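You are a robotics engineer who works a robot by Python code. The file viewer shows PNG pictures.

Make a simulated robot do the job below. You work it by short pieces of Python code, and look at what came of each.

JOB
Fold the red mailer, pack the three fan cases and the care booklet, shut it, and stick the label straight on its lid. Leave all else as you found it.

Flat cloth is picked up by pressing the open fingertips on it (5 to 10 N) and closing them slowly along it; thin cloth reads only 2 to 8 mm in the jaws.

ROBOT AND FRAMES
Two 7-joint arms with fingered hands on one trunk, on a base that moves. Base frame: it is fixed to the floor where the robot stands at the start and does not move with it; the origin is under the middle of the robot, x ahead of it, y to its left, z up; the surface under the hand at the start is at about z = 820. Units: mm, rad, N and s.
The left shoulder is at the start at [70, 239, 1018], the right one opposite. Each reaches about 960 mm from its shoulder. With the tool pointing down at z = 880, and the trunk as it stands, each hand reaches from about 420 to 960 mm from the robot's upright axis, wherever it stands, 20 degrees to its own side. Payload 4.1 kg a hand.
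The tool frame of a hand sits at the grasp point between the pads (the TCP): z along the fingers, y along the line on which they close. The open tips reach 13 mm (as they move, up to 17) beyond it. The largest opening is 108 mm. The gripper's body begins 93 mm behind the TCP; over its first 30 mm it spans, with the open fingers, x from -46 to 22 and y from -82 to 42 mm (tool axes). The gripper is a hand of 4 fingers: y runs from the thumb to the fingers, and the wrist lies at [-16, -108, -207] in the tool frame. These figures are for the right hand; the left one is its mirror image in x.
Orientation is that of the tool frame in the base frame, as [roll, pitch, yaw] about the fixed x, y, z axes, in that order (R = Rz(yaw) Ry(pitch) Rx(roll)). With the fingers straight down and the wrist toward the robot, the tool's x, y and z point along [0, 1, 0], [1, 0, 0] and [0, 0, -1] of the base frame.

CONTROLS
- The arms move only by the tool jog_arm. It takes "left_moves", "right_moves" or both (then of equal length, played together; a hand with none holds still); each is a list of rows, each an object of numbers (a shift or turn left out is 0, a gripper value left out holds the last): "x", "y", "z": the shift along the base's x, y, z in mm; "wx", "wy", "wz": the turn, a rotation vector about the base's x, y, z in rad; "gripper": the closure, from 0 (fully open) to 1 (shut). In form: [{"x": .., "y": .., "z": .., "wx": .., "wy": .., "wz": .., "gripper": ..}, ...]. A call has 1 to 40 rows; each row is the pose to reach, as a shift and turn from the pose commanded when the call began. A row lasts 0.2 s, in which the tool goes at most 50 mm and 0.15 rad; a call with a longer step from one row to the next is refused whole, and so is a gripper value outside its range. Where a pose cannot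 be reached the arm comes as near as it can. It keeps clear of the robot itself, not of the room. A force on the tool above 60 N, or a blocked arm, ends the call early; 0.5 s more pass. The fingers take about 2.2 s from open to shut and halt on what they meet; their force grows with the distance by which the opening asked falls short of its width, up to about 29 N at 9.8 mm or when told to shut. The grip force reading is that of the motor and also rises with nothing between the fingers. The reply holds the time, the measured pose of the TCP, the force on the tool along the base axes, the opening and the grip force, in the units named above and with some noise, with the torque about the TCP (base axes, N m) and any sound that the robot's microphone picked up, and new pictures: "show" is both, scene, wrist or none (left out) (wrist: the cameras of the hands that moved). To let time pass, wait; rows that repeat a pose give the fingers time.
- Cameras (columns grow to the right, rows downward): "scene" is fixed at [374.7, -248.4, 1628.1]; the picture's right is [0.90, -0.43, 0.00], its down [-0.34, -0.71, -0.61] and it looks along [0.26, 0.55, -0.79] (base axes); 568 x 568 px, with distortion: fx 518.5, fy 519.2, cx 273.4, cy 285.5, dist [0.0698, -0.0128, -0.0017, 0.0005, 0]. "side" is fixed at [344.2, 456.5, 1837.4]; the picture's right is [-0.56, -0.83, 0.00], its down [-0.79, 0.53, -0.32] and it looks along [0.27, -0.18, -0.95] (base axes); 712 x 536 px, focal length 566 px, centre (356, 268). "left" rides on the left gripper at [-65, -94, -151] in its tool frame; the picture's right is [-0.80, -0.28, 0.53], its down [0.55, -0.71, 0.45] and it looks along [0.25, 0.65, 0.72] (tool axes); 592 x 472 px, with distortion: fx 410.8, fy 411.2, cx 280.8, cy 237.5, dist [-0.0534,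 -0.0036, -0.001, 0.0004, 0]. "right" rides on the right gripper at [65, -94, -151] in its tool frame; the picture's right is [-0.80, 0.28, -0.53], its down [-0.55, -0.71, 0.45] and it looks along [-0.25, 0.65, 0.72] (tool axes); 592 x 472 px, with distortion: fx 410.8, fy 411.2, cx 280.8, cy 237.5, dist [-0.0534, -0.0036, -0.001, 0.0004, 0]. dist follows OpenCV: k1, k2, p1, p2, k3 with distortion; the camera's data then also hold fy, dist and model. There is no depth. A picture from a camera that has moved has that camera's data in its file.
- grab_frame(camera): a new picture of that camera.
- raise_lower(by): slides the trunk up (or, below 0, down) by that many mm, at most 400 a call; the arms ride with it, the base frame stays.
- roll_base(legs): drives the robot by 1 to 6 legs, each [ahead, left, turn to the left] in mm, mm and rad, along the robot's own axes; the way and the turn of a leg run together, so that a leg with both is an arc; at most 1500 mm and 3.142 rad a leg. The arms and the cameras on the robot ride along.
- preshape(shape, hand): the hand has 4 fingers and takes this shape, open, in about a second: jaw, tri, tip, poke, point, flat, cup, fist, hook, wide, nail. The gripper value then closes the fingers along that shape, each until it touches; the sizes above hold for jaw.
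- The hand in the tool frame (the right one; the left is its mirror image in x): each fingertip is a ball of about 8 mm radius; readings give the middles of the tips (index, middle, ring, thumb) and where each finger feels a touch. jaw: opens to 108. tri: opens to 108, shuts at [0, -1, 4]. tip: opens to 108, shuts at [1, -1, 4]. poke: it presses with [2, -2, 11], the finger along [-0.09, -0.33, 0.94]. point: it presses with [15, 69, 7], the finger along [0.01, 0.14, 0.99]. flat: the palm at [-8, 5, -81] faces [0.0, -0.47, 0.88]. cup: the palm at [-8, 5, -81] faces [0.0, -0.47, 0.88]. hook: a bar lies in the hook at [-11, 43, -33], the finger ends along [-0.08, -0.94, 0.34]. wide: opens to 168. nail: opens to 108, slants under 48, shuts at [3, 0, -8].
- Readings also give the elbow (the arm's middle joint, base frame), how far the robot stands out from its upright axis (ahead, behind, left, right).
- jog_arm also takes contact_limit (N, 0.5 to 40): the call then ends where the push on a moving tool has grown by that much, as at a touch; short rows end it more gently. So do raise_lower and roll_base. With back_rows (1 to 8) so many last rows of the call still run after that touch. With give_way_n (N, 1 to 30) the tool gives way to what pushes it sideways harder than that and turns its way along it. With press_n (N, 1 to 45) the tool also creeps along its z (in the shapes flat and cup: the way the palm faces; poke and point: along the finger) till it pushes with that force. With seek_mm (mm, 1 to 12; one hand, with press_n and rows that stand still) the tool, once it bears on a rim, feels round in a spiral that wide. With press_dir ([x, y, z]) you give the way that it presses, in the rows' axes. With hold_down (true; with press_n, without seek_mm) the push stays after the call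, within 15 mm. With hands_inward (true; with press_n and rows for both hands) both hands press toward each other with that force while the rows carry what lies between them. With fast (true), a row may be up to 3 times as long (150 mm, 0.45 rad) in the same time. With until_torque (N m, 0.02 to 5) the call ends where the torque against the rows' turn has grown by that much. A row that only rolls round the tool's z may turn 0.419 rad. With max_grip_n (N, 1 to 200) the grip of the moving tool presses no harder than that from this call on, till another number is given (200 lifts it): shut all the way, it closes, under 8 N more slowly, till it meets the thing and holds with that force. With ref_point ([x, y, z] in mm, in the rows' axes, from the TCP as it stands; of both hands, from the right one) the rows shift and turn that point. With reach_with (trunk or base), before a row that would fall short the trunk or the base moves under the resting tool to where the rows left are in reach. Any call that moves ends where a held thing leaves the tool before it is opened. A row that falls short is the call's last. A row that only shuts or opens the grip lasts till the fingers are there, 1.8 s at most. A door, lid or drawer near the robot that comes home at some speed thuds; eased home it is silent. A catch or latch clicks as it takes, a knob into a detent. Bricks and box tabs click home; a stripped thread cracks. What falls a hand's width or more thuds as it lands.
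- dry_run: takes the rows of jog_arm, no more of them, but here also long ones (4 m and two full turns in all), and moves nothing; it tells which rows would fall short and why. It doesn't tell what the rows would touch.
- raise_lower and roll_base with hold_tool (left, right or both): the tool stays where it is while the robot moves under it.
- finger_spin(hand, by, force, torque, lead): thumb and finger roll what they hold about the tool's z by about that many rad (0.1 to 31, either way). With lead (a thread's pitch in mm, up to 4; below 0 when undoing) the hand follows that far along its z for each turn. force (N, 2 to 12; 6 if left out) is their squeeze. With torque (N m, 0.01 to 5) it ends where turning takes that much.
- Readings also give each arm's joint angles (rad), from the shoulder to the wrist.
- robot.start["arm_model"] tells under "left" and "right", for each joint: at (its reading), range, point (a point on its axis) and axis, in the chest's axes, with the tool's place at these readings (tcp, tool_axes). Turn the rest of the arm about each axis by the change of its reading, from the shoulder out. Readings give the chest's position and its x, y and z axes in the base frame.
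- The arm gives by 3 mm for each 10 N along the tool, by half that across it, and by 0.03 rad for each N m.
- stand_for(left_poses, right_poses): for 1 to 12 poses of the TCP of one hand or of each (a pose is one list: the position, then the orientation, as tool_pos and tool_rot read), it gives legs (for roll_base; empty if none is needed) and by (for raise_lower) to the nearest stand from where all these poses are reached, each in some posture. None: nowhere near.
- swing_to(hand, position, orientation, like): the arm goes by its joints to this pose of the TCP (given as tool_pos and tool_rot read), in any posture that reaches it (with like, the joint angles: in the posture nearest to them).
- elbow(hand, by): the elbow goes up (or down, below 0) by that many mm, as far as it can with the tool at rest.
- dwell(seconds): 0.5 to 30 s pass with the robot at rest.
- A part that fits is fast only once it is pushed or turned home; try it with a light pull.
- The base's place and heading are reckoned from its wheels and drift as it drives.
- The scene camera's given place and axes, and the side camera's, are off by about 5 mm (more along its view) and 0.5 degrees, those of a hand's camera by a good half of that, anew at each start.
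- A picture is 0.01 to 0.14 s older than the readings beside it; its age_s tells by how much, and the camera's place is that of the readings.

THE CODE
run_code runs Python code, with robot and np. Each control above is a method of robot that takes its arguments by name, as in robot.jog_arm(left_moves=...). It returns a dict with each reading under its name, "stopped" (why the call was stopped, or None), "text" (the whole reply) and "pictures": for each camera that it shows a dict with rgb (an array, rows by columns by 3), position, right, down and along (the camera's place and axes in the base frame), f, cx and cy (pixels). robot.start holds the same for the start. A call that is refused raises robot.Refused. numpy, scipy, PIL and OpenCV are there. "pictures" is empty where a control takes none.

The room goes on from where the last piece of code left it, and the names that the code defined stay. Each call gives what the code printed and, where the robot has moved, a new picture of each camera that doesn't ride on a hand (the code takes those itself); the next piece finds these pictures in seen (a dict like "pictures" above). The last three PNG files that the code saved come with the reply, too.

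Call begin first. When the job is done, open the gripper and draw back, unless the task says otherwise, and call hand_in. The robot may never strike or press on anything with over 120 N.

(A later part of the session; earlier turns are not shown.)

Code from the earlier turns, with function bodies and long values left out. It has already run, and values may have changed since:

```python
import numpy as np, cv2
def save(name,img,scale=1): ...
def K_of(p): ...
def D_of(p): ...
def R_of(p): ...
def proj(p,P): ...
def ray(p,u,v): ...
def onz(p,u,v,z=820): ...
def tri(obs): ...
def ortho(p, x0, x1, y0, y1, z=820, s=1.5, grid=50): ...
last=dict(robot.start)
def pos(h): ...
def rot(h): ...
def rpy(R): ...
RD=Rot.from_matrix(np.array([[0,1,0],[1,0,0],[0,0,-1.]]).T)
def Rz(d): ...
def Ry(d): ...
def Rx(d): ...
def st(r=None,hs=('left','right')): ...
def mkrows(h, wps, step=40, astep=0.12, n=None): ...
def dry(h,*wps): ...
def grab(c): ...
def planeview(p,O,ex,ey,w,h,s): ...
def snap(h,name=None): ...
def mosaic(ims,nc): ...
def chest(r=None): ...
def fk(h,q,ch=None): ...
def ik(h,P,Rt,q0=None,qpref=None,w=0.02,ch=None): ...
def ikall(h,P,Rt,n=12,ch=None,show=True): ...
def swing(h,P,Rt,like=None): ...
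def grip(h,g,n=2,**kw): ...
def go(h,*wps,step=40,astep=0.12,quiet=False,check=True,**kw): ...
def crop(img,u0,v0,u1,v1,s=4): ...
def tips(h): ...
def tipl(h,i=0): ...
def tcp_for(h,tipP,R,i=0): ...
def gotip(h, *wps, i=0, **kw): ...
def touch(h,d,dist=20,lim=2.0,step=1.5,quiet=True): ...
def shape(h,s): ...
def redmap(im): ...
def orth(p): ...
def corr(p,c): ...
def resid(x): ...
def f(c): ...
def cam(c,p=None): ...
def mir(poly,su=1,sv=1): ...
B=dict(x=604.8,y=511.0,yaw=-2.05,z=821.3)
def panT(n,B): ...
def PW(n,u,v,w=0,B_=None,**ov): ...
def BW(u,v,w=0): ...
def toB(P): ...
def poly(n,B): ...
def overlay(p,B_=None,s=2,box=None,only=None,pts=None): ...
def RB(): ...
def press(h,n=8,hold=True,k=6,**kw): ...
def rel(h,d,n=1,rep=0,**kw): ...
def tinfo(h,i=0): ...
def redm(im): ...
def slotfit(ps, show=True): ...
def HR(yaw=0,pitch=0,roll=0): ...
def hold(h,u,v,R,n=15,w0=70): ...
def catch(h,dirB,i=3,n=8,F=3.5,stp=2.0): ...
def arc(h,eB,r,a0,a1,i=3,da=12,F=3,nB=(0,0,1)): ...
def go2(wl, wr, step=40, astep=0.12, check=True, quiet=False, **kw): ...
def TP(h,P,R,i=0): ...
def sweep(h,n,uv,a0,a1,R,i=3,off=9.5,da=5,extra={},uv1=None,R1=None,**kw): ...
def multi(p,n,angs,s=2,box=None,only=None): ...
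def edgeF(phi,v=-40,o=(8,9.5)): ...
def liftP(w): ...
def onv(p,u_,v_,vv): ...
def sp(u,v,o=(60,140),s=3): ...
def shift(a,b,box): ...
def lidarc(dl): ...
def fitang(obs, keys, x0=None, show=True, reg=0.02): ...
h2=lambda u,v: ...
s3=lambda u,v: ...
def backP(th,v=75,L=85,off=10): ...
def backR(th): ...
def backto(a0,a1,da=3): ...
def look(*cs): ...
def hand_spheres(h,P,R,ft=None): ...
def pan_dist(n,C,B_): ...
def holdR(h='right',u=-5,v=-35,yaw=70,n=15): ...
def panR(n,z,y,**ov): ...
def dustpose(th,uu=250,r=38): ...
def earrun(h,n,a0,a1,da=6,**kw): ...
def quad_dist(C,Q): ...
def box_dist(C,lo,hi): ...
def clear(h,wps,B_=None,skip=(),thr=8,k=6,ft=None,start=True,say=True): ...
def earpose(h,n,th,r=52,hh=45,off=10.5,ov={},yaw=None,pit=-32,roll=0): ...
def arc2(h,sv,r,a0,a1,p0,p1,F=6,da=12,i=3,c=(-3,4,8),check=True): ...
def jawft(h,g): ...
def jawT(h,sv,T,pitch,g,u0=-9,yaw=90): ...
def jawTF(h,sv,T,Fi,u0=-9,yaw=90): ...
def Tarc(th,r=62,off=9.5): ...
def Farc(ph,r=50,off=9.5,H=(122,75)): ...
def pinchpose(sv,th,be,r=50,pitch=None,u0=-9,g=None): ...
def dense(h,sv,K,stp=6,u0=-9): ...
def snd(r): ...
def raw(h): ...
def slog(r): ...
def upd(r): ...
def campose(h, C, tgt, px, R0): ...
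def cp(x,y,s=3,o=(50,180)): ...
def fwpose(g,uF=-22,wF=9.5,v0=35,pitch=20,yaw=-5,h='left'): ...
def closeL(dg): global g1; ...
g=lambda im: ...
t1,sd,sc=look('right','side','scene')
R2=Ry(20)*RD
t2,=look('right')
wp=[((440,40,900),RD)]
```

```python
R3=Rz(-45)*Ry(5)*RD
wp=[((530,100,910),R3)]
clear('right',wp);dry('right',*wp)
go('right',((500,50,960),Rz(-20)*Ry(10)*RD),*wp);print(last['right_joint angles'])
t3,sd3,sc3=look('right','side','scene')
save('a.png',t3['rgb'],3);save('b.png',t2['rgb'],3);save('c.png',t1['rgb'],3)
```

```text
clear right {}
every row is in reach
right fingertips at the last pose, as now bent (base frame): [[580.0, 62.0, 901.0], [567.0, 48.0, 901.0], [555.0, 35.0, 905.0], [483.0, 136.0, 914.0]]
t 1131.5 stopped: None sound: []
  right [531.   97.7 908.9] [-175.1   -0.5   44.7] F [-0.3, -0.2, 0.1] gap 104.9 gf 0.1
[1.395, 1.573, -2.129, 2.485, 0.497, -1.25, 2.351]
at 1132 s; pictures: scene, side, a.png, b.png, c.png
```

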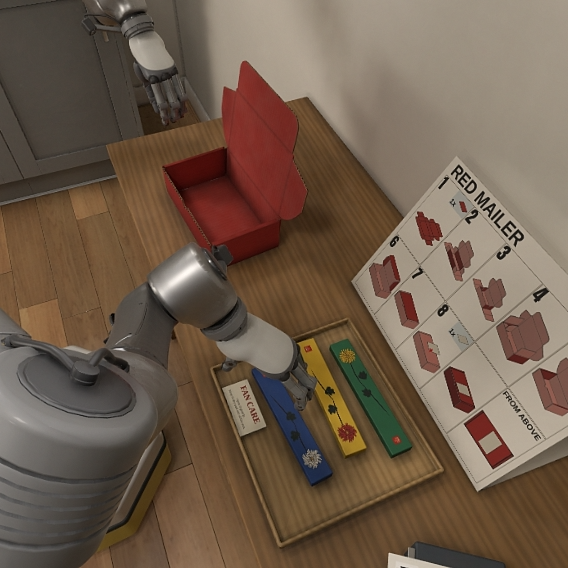

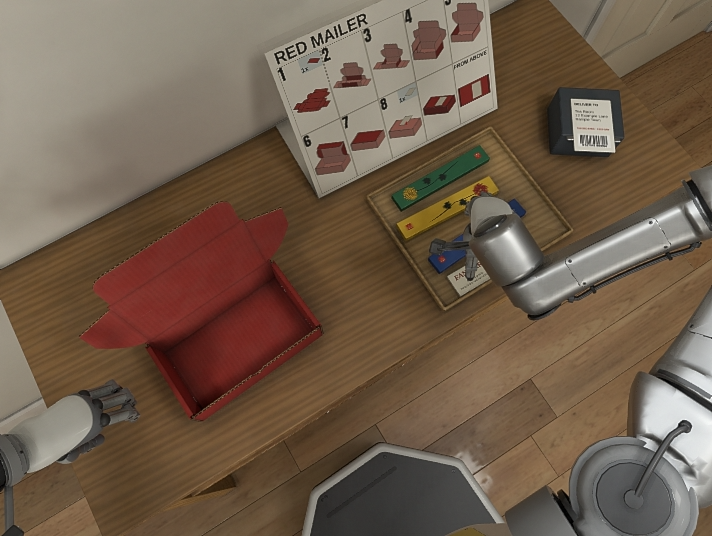

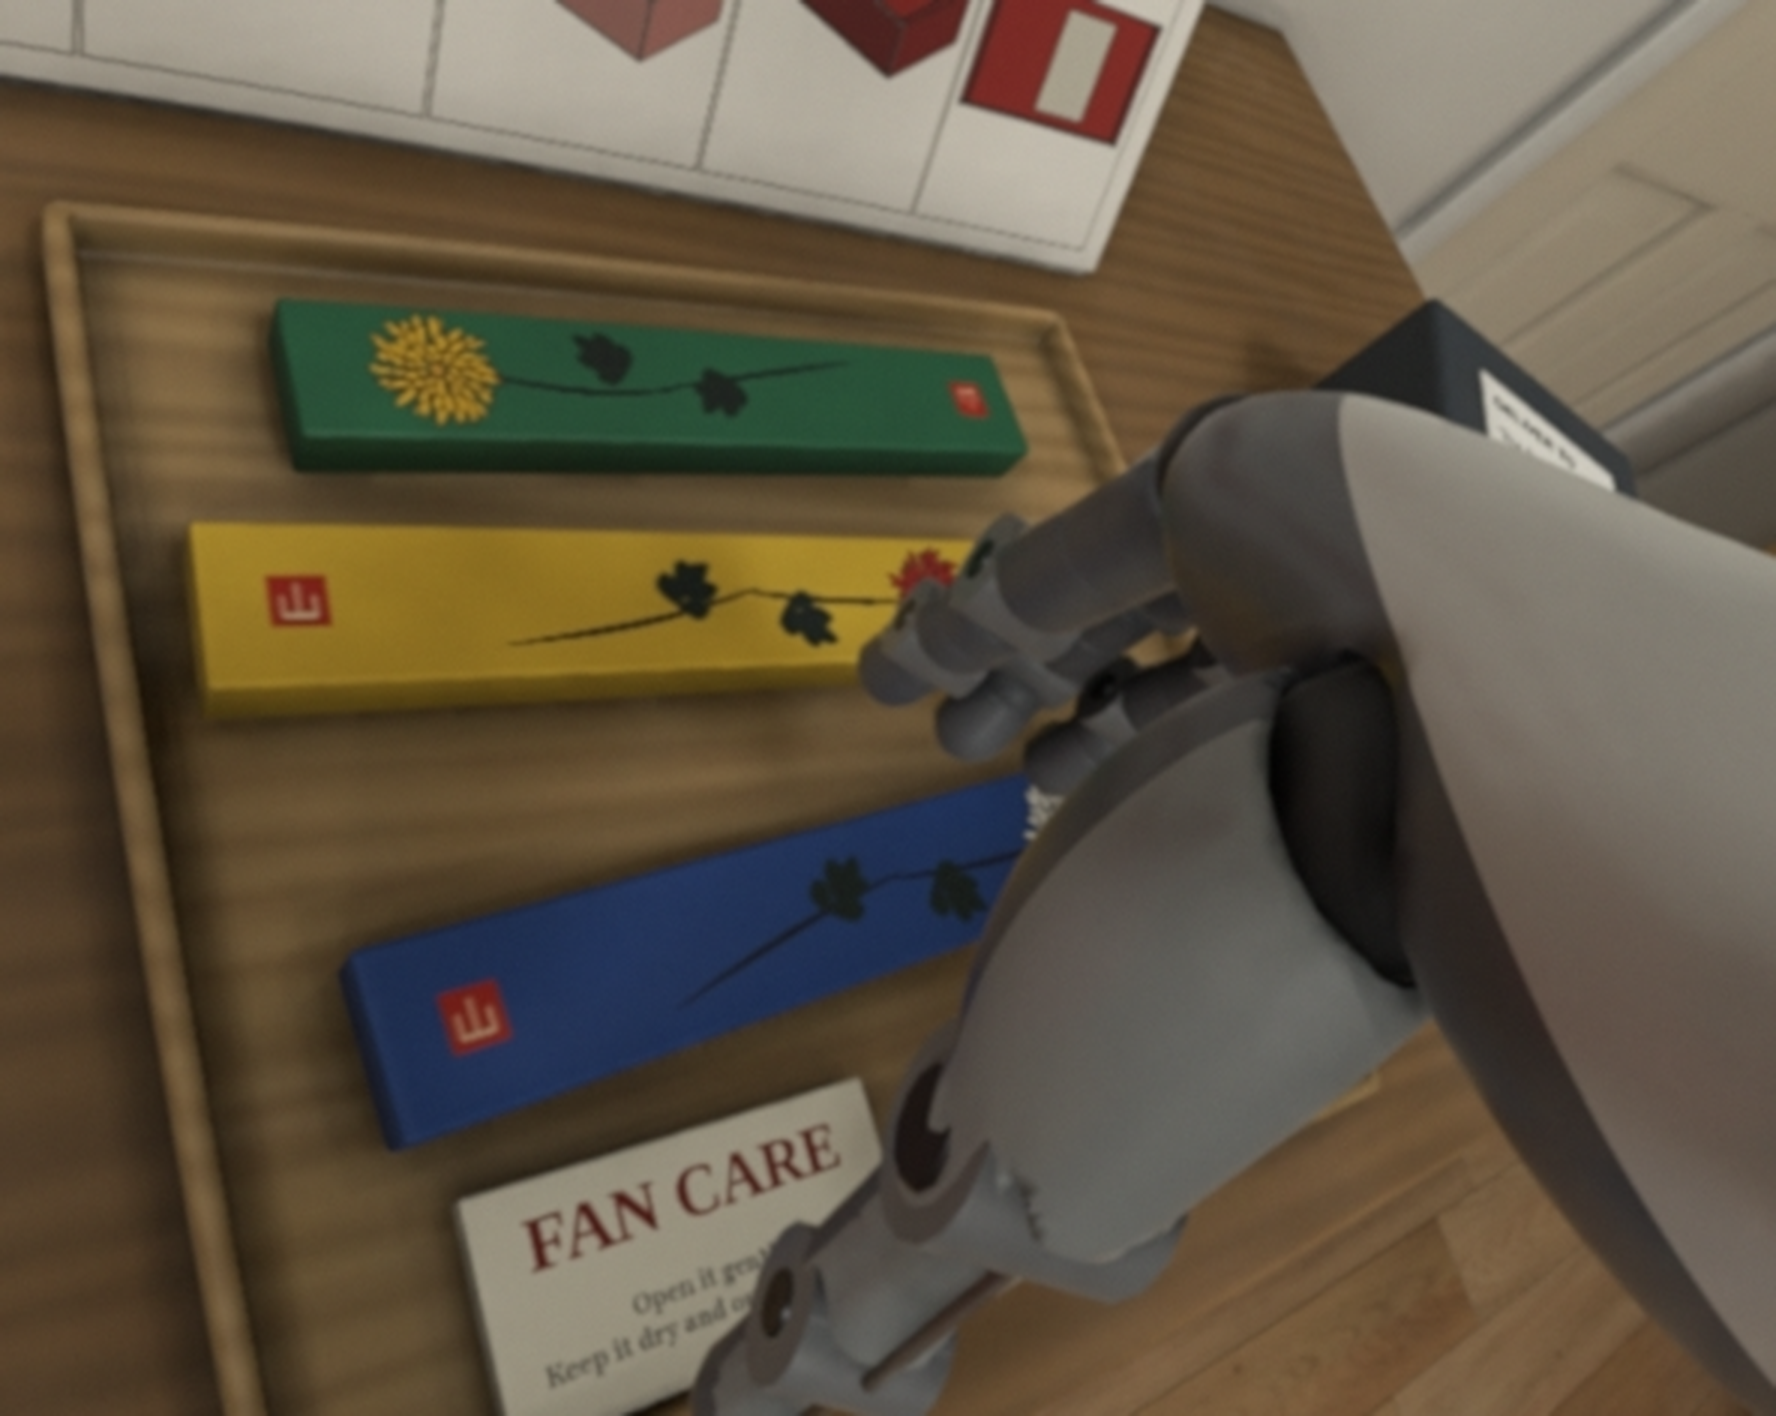

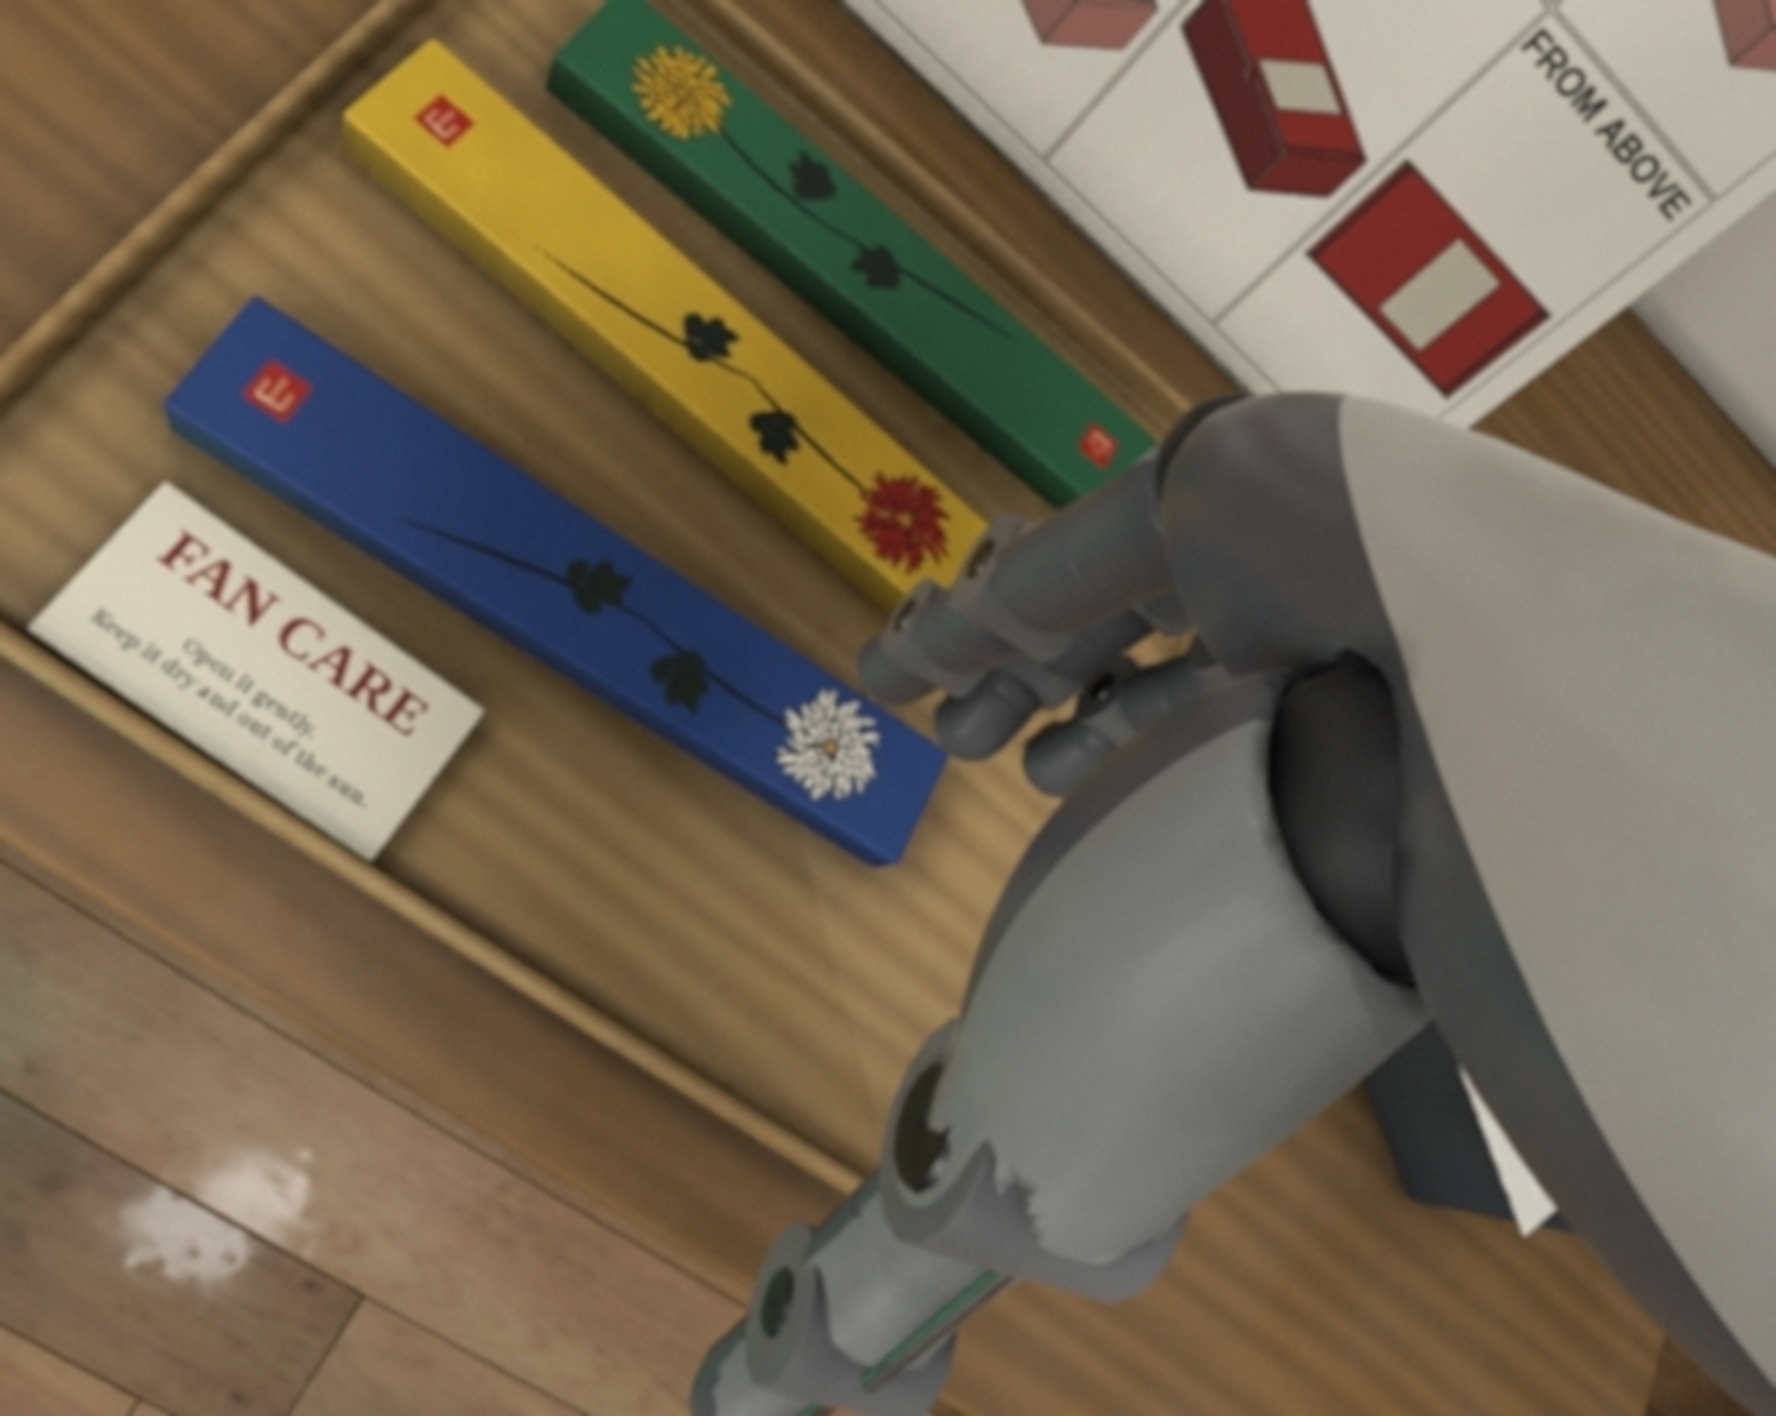

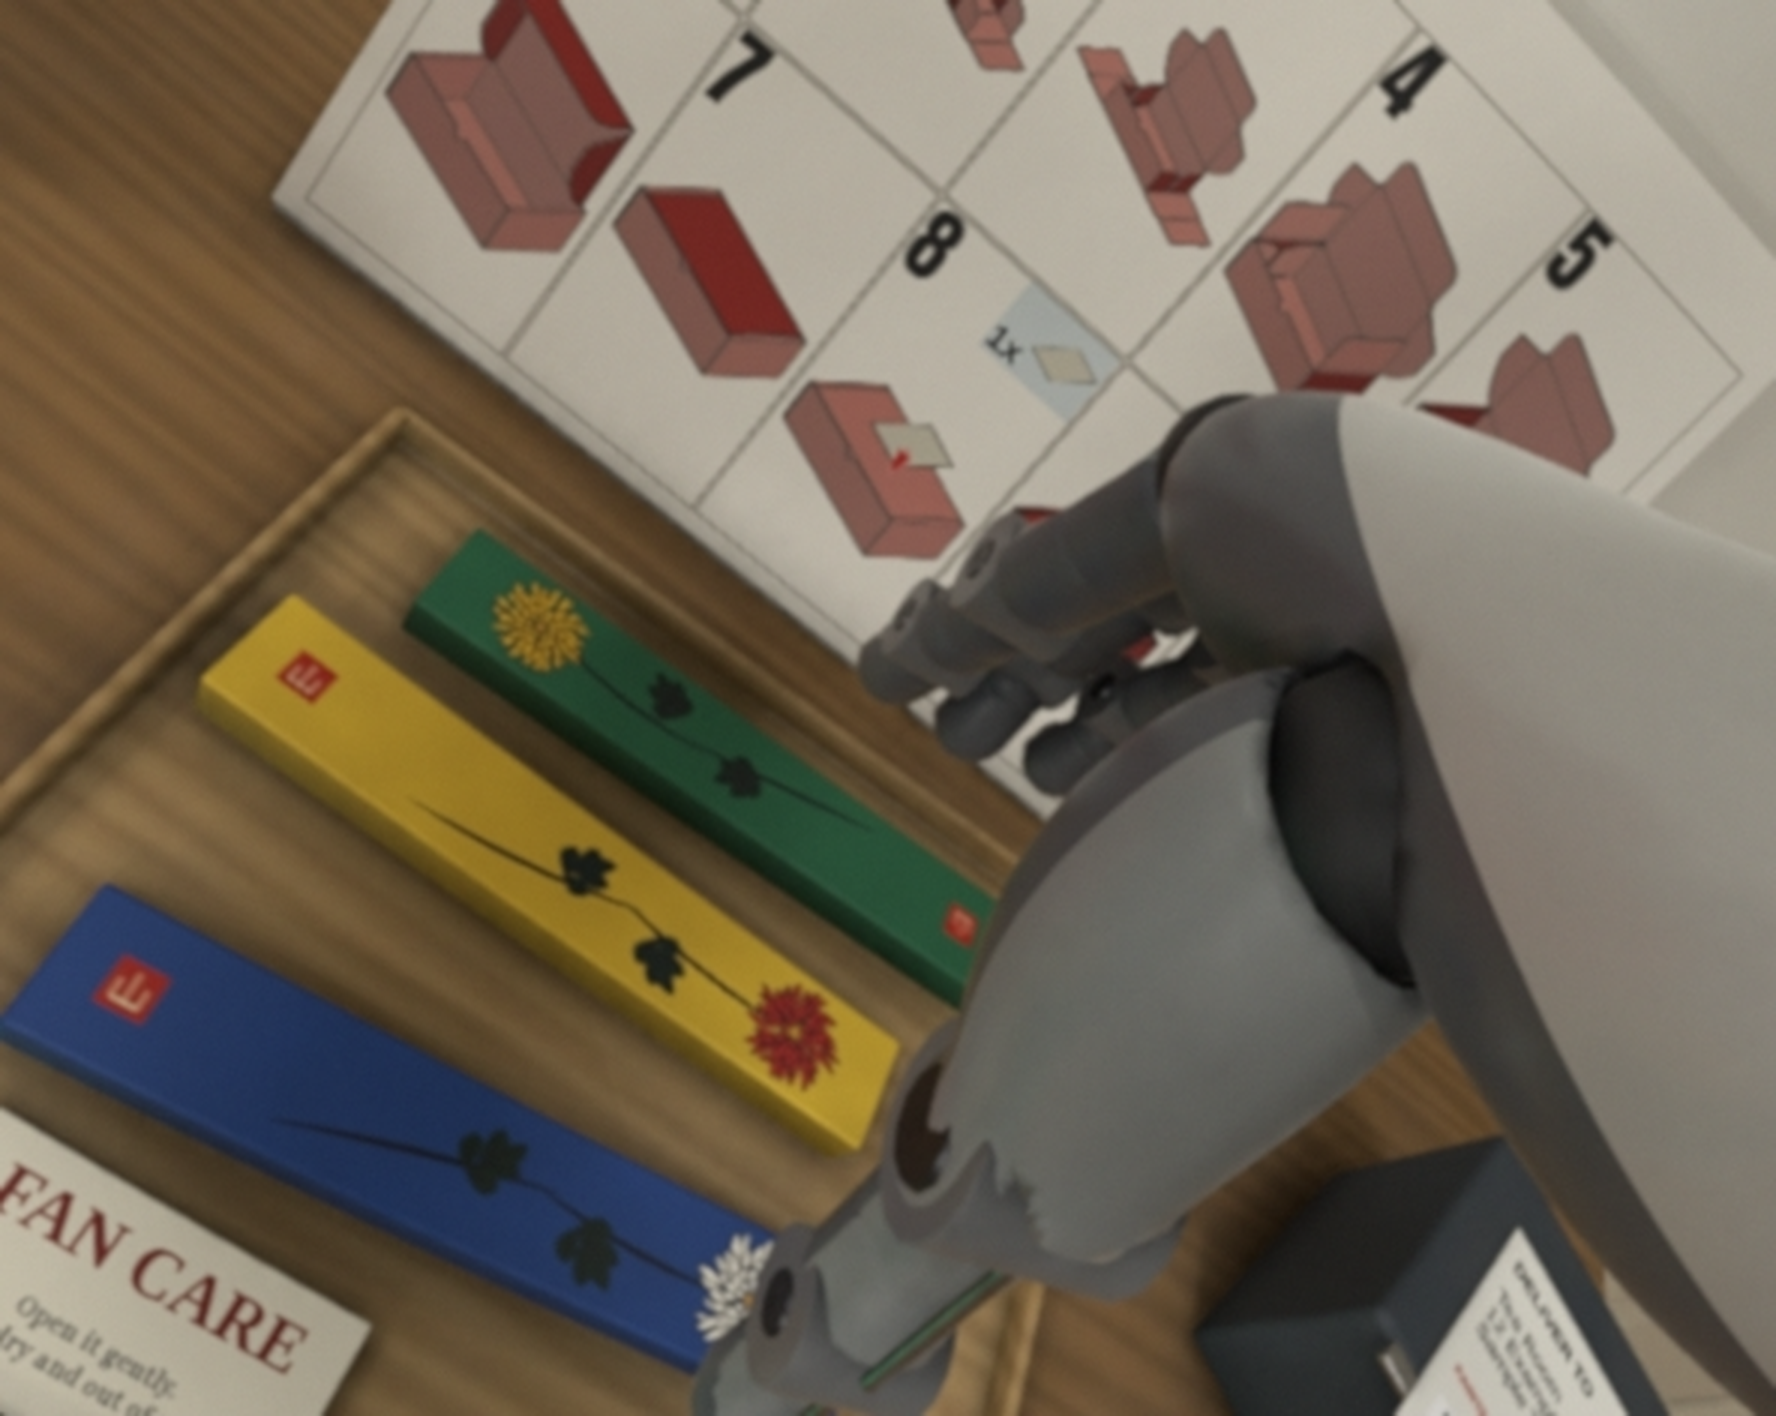

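```python
def T3(*o):
    X,e=tri([(p,(u+.5)/3-.5,(v+.5)/3-.5) for p,u,v in o]);return X,np.round(e,1)
pts={
'blueLB':[(t1,107,884),(t2,254,295),(t3,354,955)],
'blueLF':[(t1,0,1024),(t2,167,406),(t3,405,1148)],
'blueSeal':[(t1,131,989),(t2,278,391),(t3,475,1016)],
'yelLB':[(t1,295,595),(t2,434,39),(t3,191,522)],
'yelLF':[(t1,202,680),(t2,346,116),(t3,207,690)],
'yelSeal':[(t1,307,677),(t2,444,120),(t3,297,601)],
'grLB':[(t1,478,530),(t3,280,300)],
'grLF':[(t1,410,603),(t2,552,60),(t3,300,435)],
'grSeal':[(t1,961,924),(t2,1098,444),(t3,968,399)],
'bkLB':[(t2,165,481),(t3,459,1200)],
'bkRB':[(t1,371,1326),(t2,484,711),(t3,860,1079)],
'trayLB':[(t1,402,412),(t3,55,210)],
'grLFbot':[(t1,407,632),(t2,552,90),(t3,297,470)],
'yelLFbot':[(t1,201,708),(t2,347,150),(t3,208,716)],
}
for k,o in pts.items(): print(k,*[np.round(x,1) for x in T3(*o)])
```

```text
blueLB [561.9 153.  843.5] [0.3 0.2 0.1]
blueLF [527.9 152.2 841.1] [0.4 0.6 0.4]
blueSeal [545.6 135.5 843.2] [0.7 0.4 0.3]
yelLB [650.4 163.  842.7] [0.4 0.2 0.2]
yelLF [616.6 166.2 841.2] [0.5 0.5 0.5]
yelSeal [631.5 147.5 843.5] [0.4 0.3 0.3]
grLB [701.2 136.9 845.4] [0.1 0.1]
grLF [670.1 138.7 840.6] [0.9 0.7 0.5]
grSeal [680.1 -51.1 843. ] [0.4 0.4 0.5]
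bkLB [515.8 143.9 832.8] [0.3 0.3]
bkRB [510.7  55.5 832.7] [0.5 0.3 0.2]
trayLB [726.9 175.6 839.8] [0.4 0.4]
grLFbot [671.4 136.6 826.7] [0.2 0.7 0.4]
yelLFbot [616.7 164.9 828.1] [0.4 0.2 0.4]
at 1132 s; pictures: none, as the robot has not moved
```

```python
ims=[ortho(p,440,760,-140,200,z=843,s=2.8,grid=20) for p in (t1,t2,t3,sc3)]
save('a.png',mosaic(ims,2))
for k,o in {'blueRB':(t2,947,757),'blueRF':(t2,900,858),'yelRB':(t1,898,1043),'yelRF':(t1,860,1148),'grRB':(t3,990,357),'grRF':(t3,1026,447)}.items():
    print(k,onz(o[0],(o[1]+.5)/3-.5,(o[2]+.5)/3-.5,843).round(1))
for k,o in {'bkLF':(t2,28,630),'bkRF':(t2,373,860),'bkLB':(t2,165,481),'bkRB':(t2,484,711)}.items():
    print(k,onz(o[0],(o[1]+.5)/3-.5,(o[2]+.5)/3-.5,832.7).round(1))
```

```text
blueRB [565.9 -53.2 843. ]
blueRF [534.5 -54.2 843. ]
yelRB [632.1 -41.1 843. ]
yelRF [598.2 -39.  843. ]
grRB [695.  -67.6 843. ]
grRF [662.8 -66.2 843. ]
bkLF [471.  145.9 832.7]
bkRF [467.   57.3 832.7]
bkLB [515.6 144.  832.7]
bkRB [510.6  55.2 832.7]
at 1132 s; pictures: a.png
```

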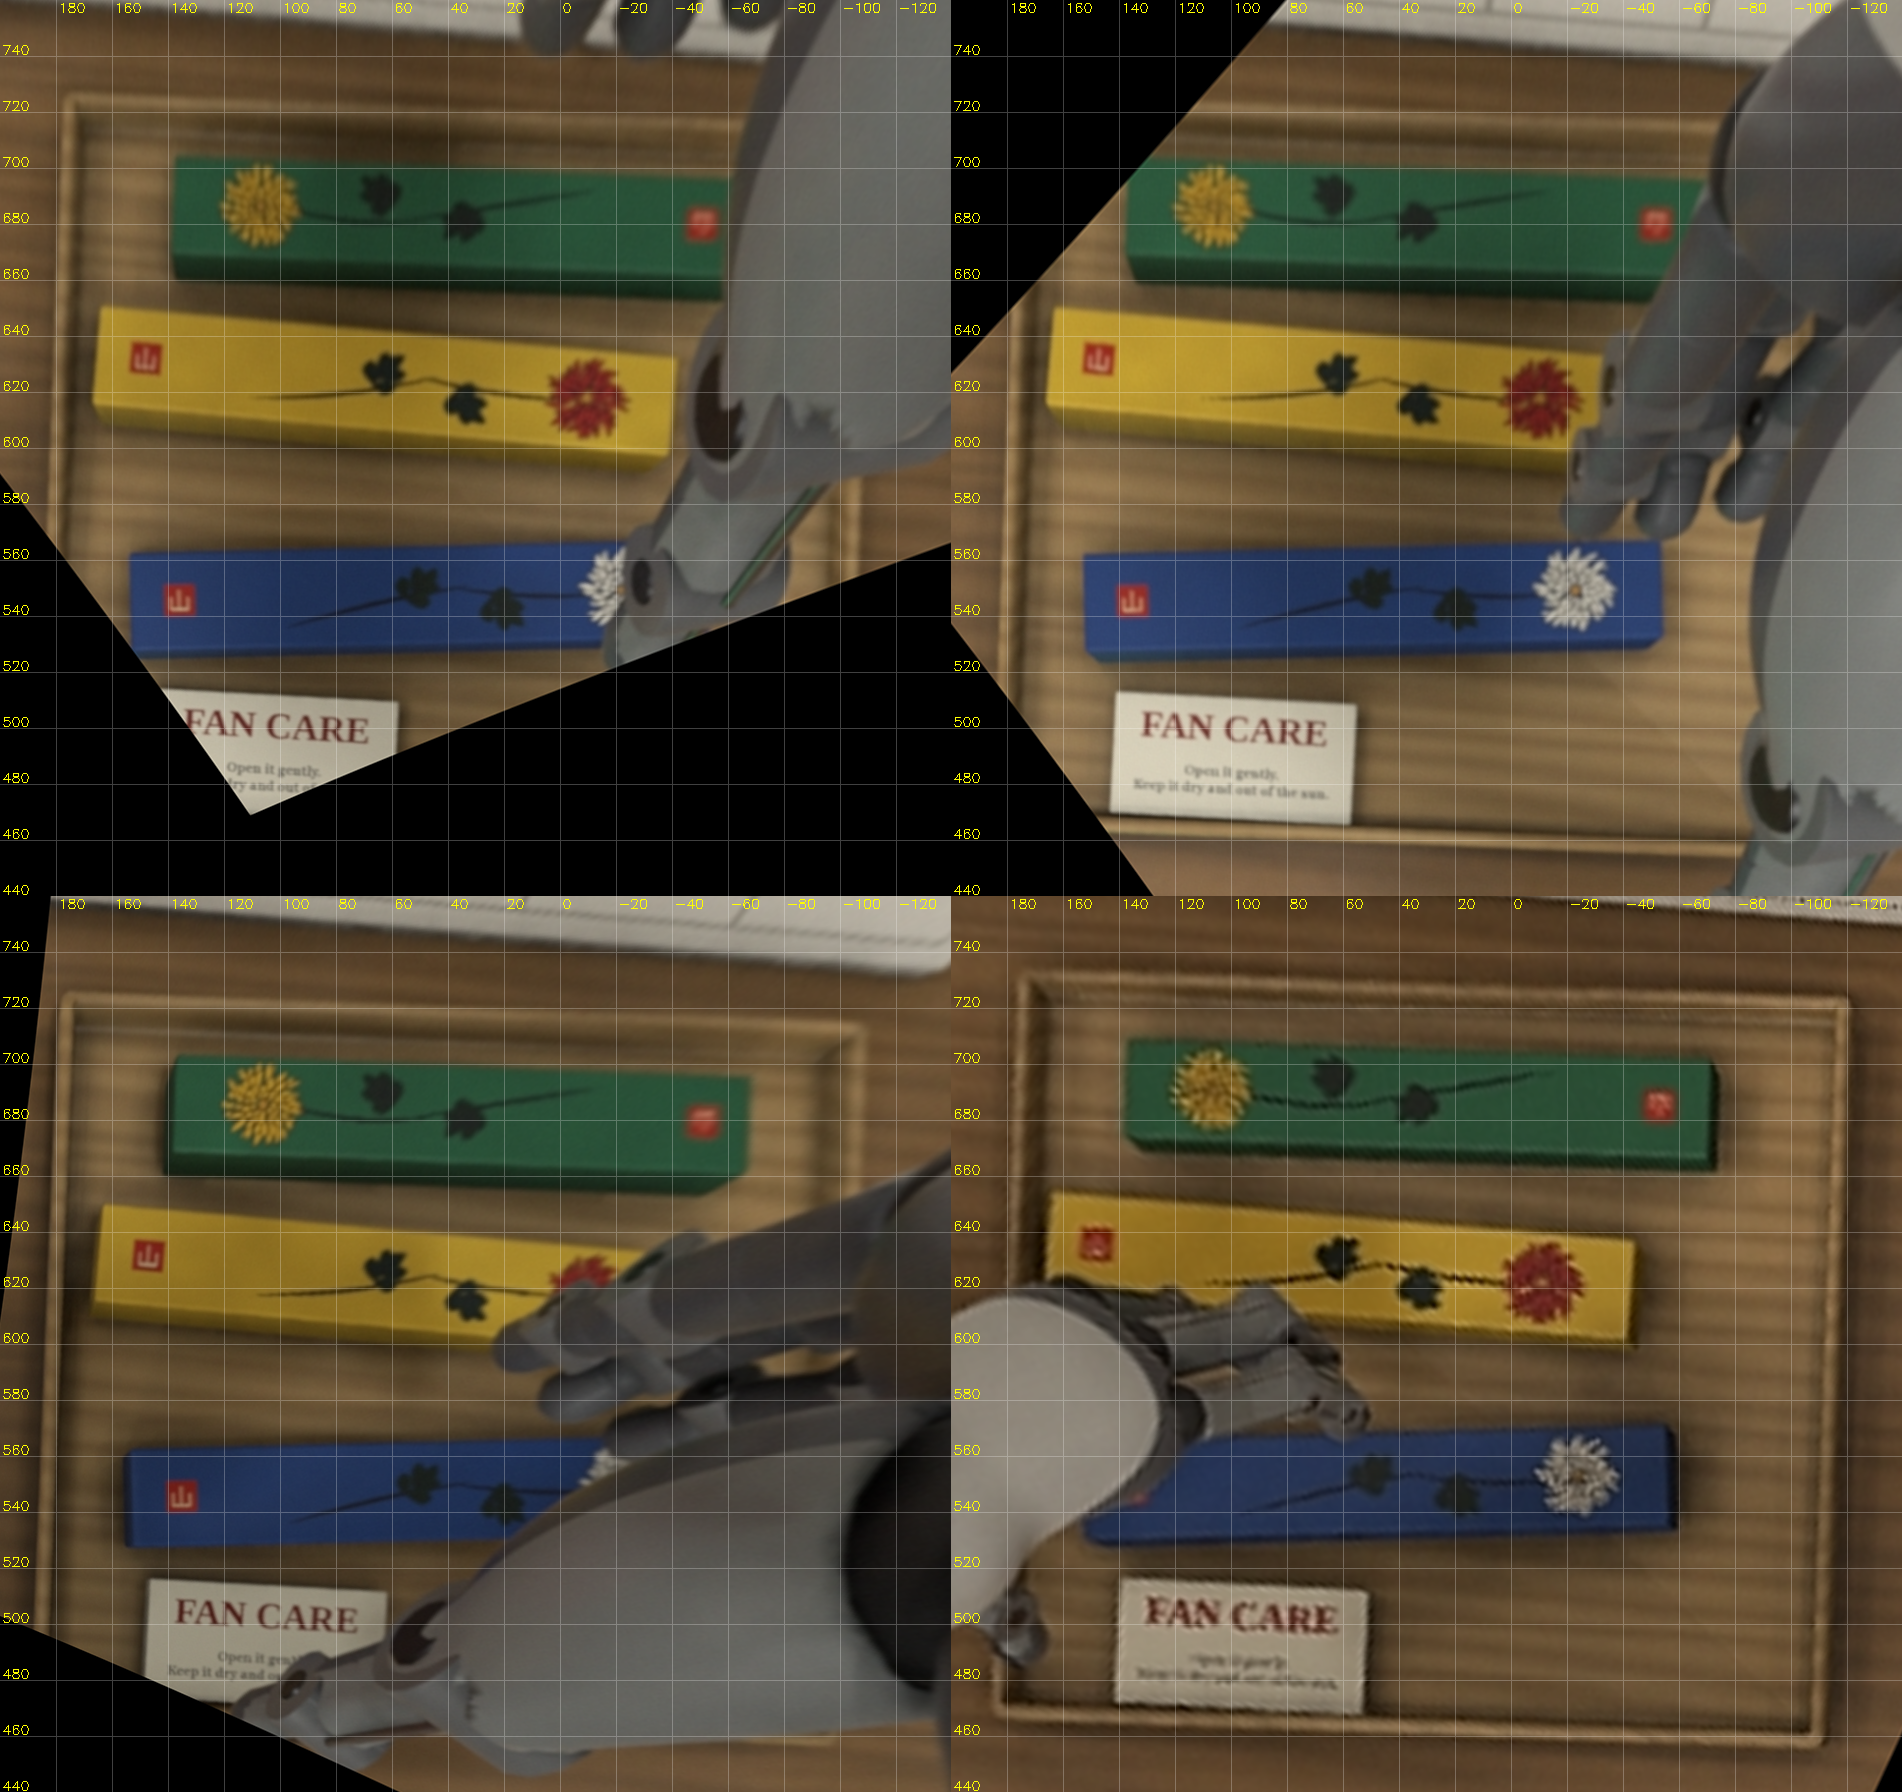

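```python
CASE={'blue':((547.3,49.4),1.3),'yellow':((624.3,62.3),-5.1),'green':((682.5,35.4),-2.2)}
def casepose(n,z,dx=0,pitch=0):
    (x,y),a=CASE[n];R=Rz(a)*Ry(pitch)*RD
    return np.array([x,y,z])+Rz(a).apply([dx,6,0]),R
P,R=casepose('blue',880,dx=1.5)
go('right',((520,70,920),Rz(-15)*RD,0.3),(P,R,0.59),(P,R,0.59))
r=upd(robot.dwell(seconds=1.0));st(r,('right',));print(last['right_fingertips'],last['right_joint angles'])
ft=jawft('right',0.62)
for u,pt,w in[(15,0,14),(20,0,14),(25,0,14),(25,-5,14),(-3,0,14),(-10,0,14),(-20,22,18),(-25,22,18),(-20,15,18)]:
    print(u,pt,end=' ');clear('right',[(BW(u,6,w),HR(0,pt))],ft=ft,start=False,skip=('floor',),thr=12)
t4,=look('right');save('a.png',t4['rgb'],2)
```

```text
t 1134.3 stopped: None sound: []
  right [546.7  56.8 880.7] [-179.7   -0.1   91.4] F [0.2, 0.0, -0.4] gap 44.5 gf 0.0
t 1135.3 stopped: None sound: []
  right [547.   56.8 880.7] [-179.9   -0.1   91.4] F [-0.3, -0.2, 0.1] gap 44.5 gf 0.1
[[8.0, 29.7, 4.0], [-9.9, 30.0, 3.4], [-28.1, 29.9, 0.5], [-3.1, -31.7, 2.9]] [1.246, 1.73, -2.161, 2.187, -0.066, -0.48, 1.868]
15 0 clear right {'back': (-5.4, 'f2', 0.0), 'lid': (7.6, 'f2', 0.0), 'table': (3.3, 'tip0', 1.0)}
20 0 clear right {'back': (-10.3, 'f2', 1.0), 'lid': (4.0, 'f2', 1.0), 'table': (3.3, 'tip0', 1.0)}
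25 0 clear right {'back': (-9.2, 'f0', 0.0), 'lid': (0.6, 'f2', 1.0), 'table': (3.3, 'tip0', 1.0)}
25 -5 clear right {'back': (-11.0, 'f2', 0.0), 'lid': (0.6, 'f2', 0.0), 'table': (2.3, 'tip3', 1.0)}
-3 0 clear right {'table': (3.3, 'tip0', 1.0)}
-10 0 clear right {'front': (9.3, 'th', 0.0), 'table': (3.3, 'tip0', 1.0)}
-20 22 clear right {'table': (-3.0, 'tip1', 1.0)}
-25 22 clear right {'front': (10.2, 'tip3', 0.0), 'table': (-3.0, 'tip1', 1.0)}
-20 15 clear right {'table': (0.1, 'tip1', 0.0)}
at 1136 s; pictures: scene, side, a.png
```

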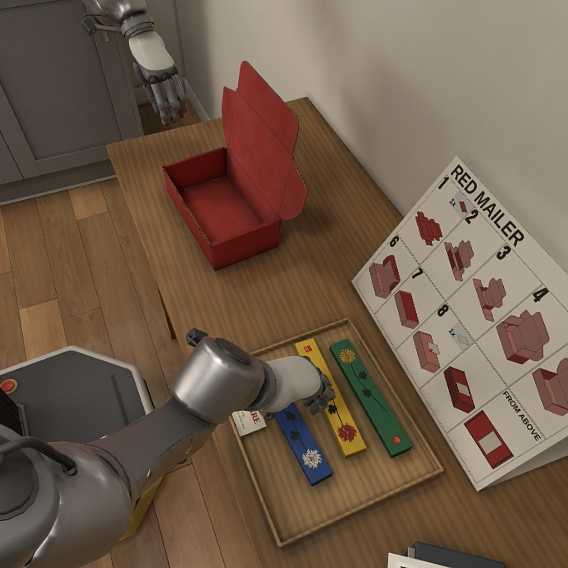

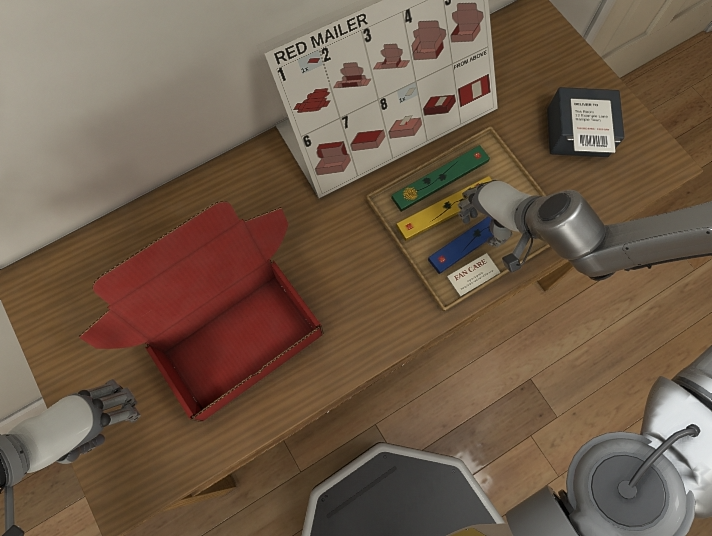

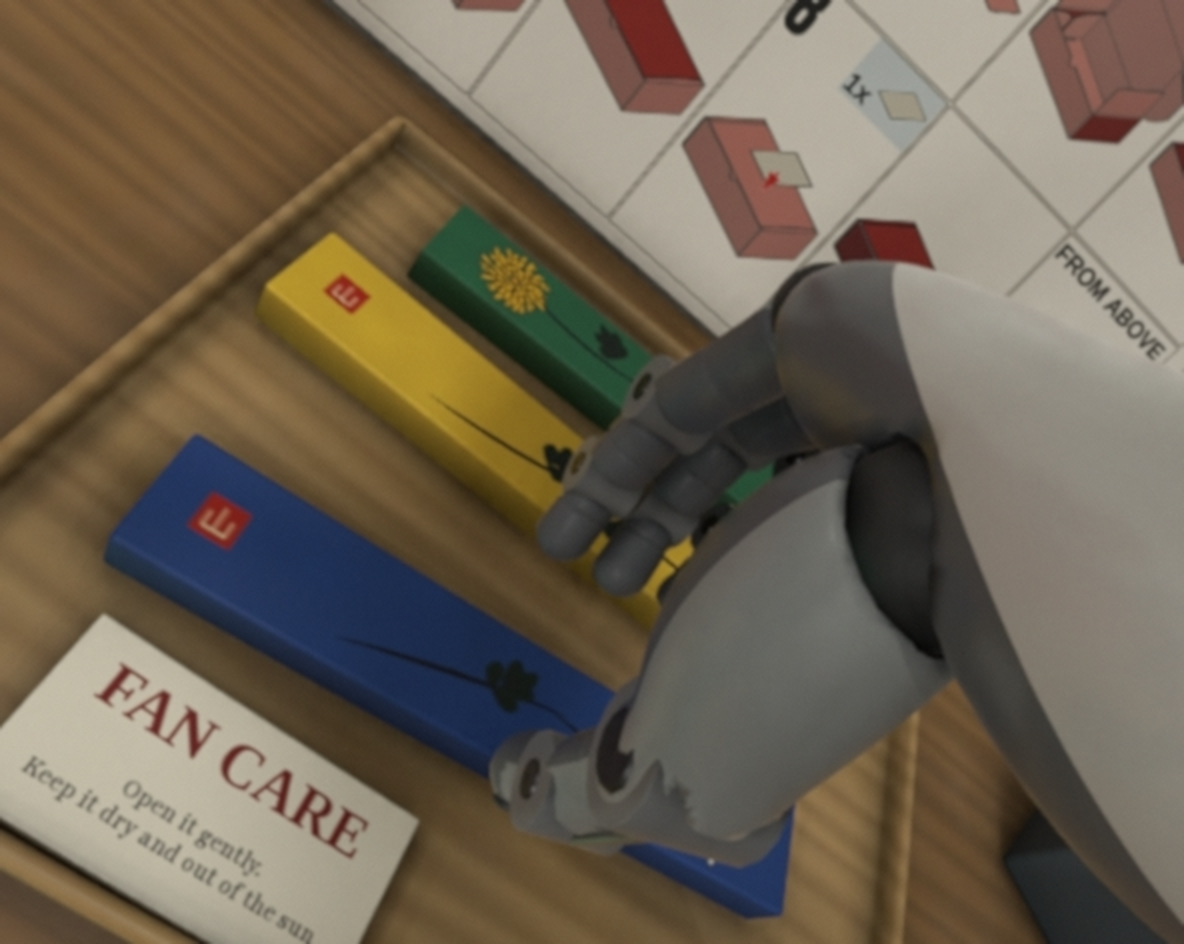

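```python
P,R=casepose('blue',852,dx=2.0)
go('right',(P,R))
r=touch('right',(0,0,-1),dist=18,lim=1.5);st(r,('right',));print(last['right_touch'],tips('right').round(1))
```

```text
t 1136.5 stopped: None sound: []
  right [551.3  54.6 852.6] [179.9   0.1  91.3] F [-0.6, 0.5, 0.3] gap 44.5 gf 0.1
t 1139.2 stopped: stopped in row 11 (right hand): the force on the tool changed by as much as was asked; the commanded pose now lies on the row's line, as far along as the tool got sound: []
  right [550.8  54.2 838.5] [179.8   0.2  91.4] F [0.3, 0.2, 0.2] gap 44.7 gf 0.0
None [[580.3  62.9 834.6]
 [581.1  45.  835.2]
 [581.4  26.9 838.2]
 [519.2  50.3 835.5]]
at 1139 s; pictures: scene, side
```

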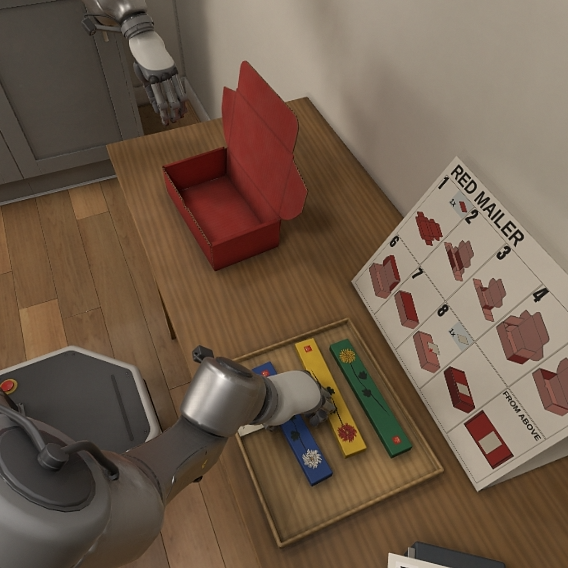

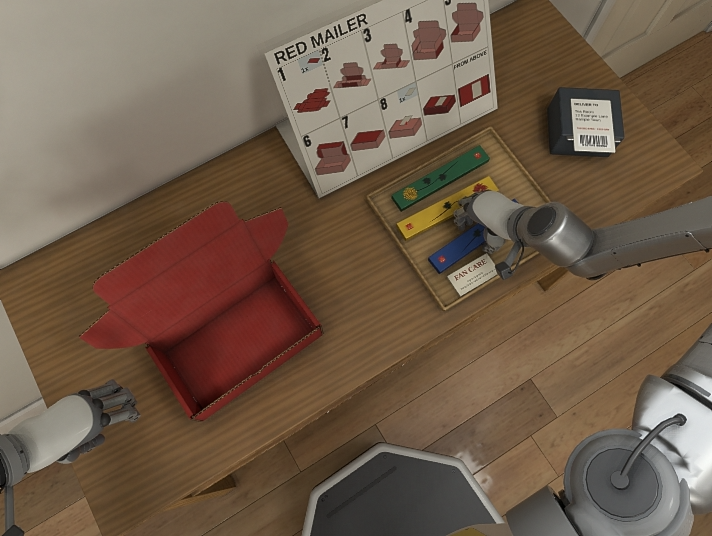

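```python
rel('right',(-2,0,0.5),1,1)
r=grip('right',1.0,3,max_grip_n=10);st(r,('right',));print(last['right_touch'],last['right_fingertips'])
r=rel('right',(0,0,50),6,2);st(r,('right',));print(last['right_touch'])
t4,=look('right');st(None,('right',));save('a.png',t4['rgb'],2)
```

```text
t 1141.2 stopped: None sound: []
  right [549.   55.  838.6] [179.8   0.2  91.4] F [0.1, 1.2, -0.9] gap 32.9 gf 10.0
[[7.8, 17.0, 3.6], [-9.5, 17.4, 3.8], [-28.3, 16.7, 0.2], [-2.1, -19.3, 2.3]] [[7.9, 22.5, 3.5], [-9.4, 22.6, 3.7], [-28.2, 21.7, -0.2], [-1.6, -24.7, 3.2]]
t 1143.3 stopped: None sound: []
  right [548.   54.8 888.6] [179.8   0.2  91.4] F [0.4, -0.5, 0.1] gap 32.4 gf 9.9
[[9.4, 17.0, 3.8], [-9.6, 17.0, 4.5], [-27.7, 16.3, 0.0], [-2.2, -19.6, 2.4]]
t 1143.9 stopped: None sound: [('heard', 'click, click')]
  right [547.9  54.7 888.5] [179.8   0.2  91.3] F [-0.3, -0.1, -0.7] gap 32.4 gf 10.2
at 1144 s; pictures: scene, side, a.png
```

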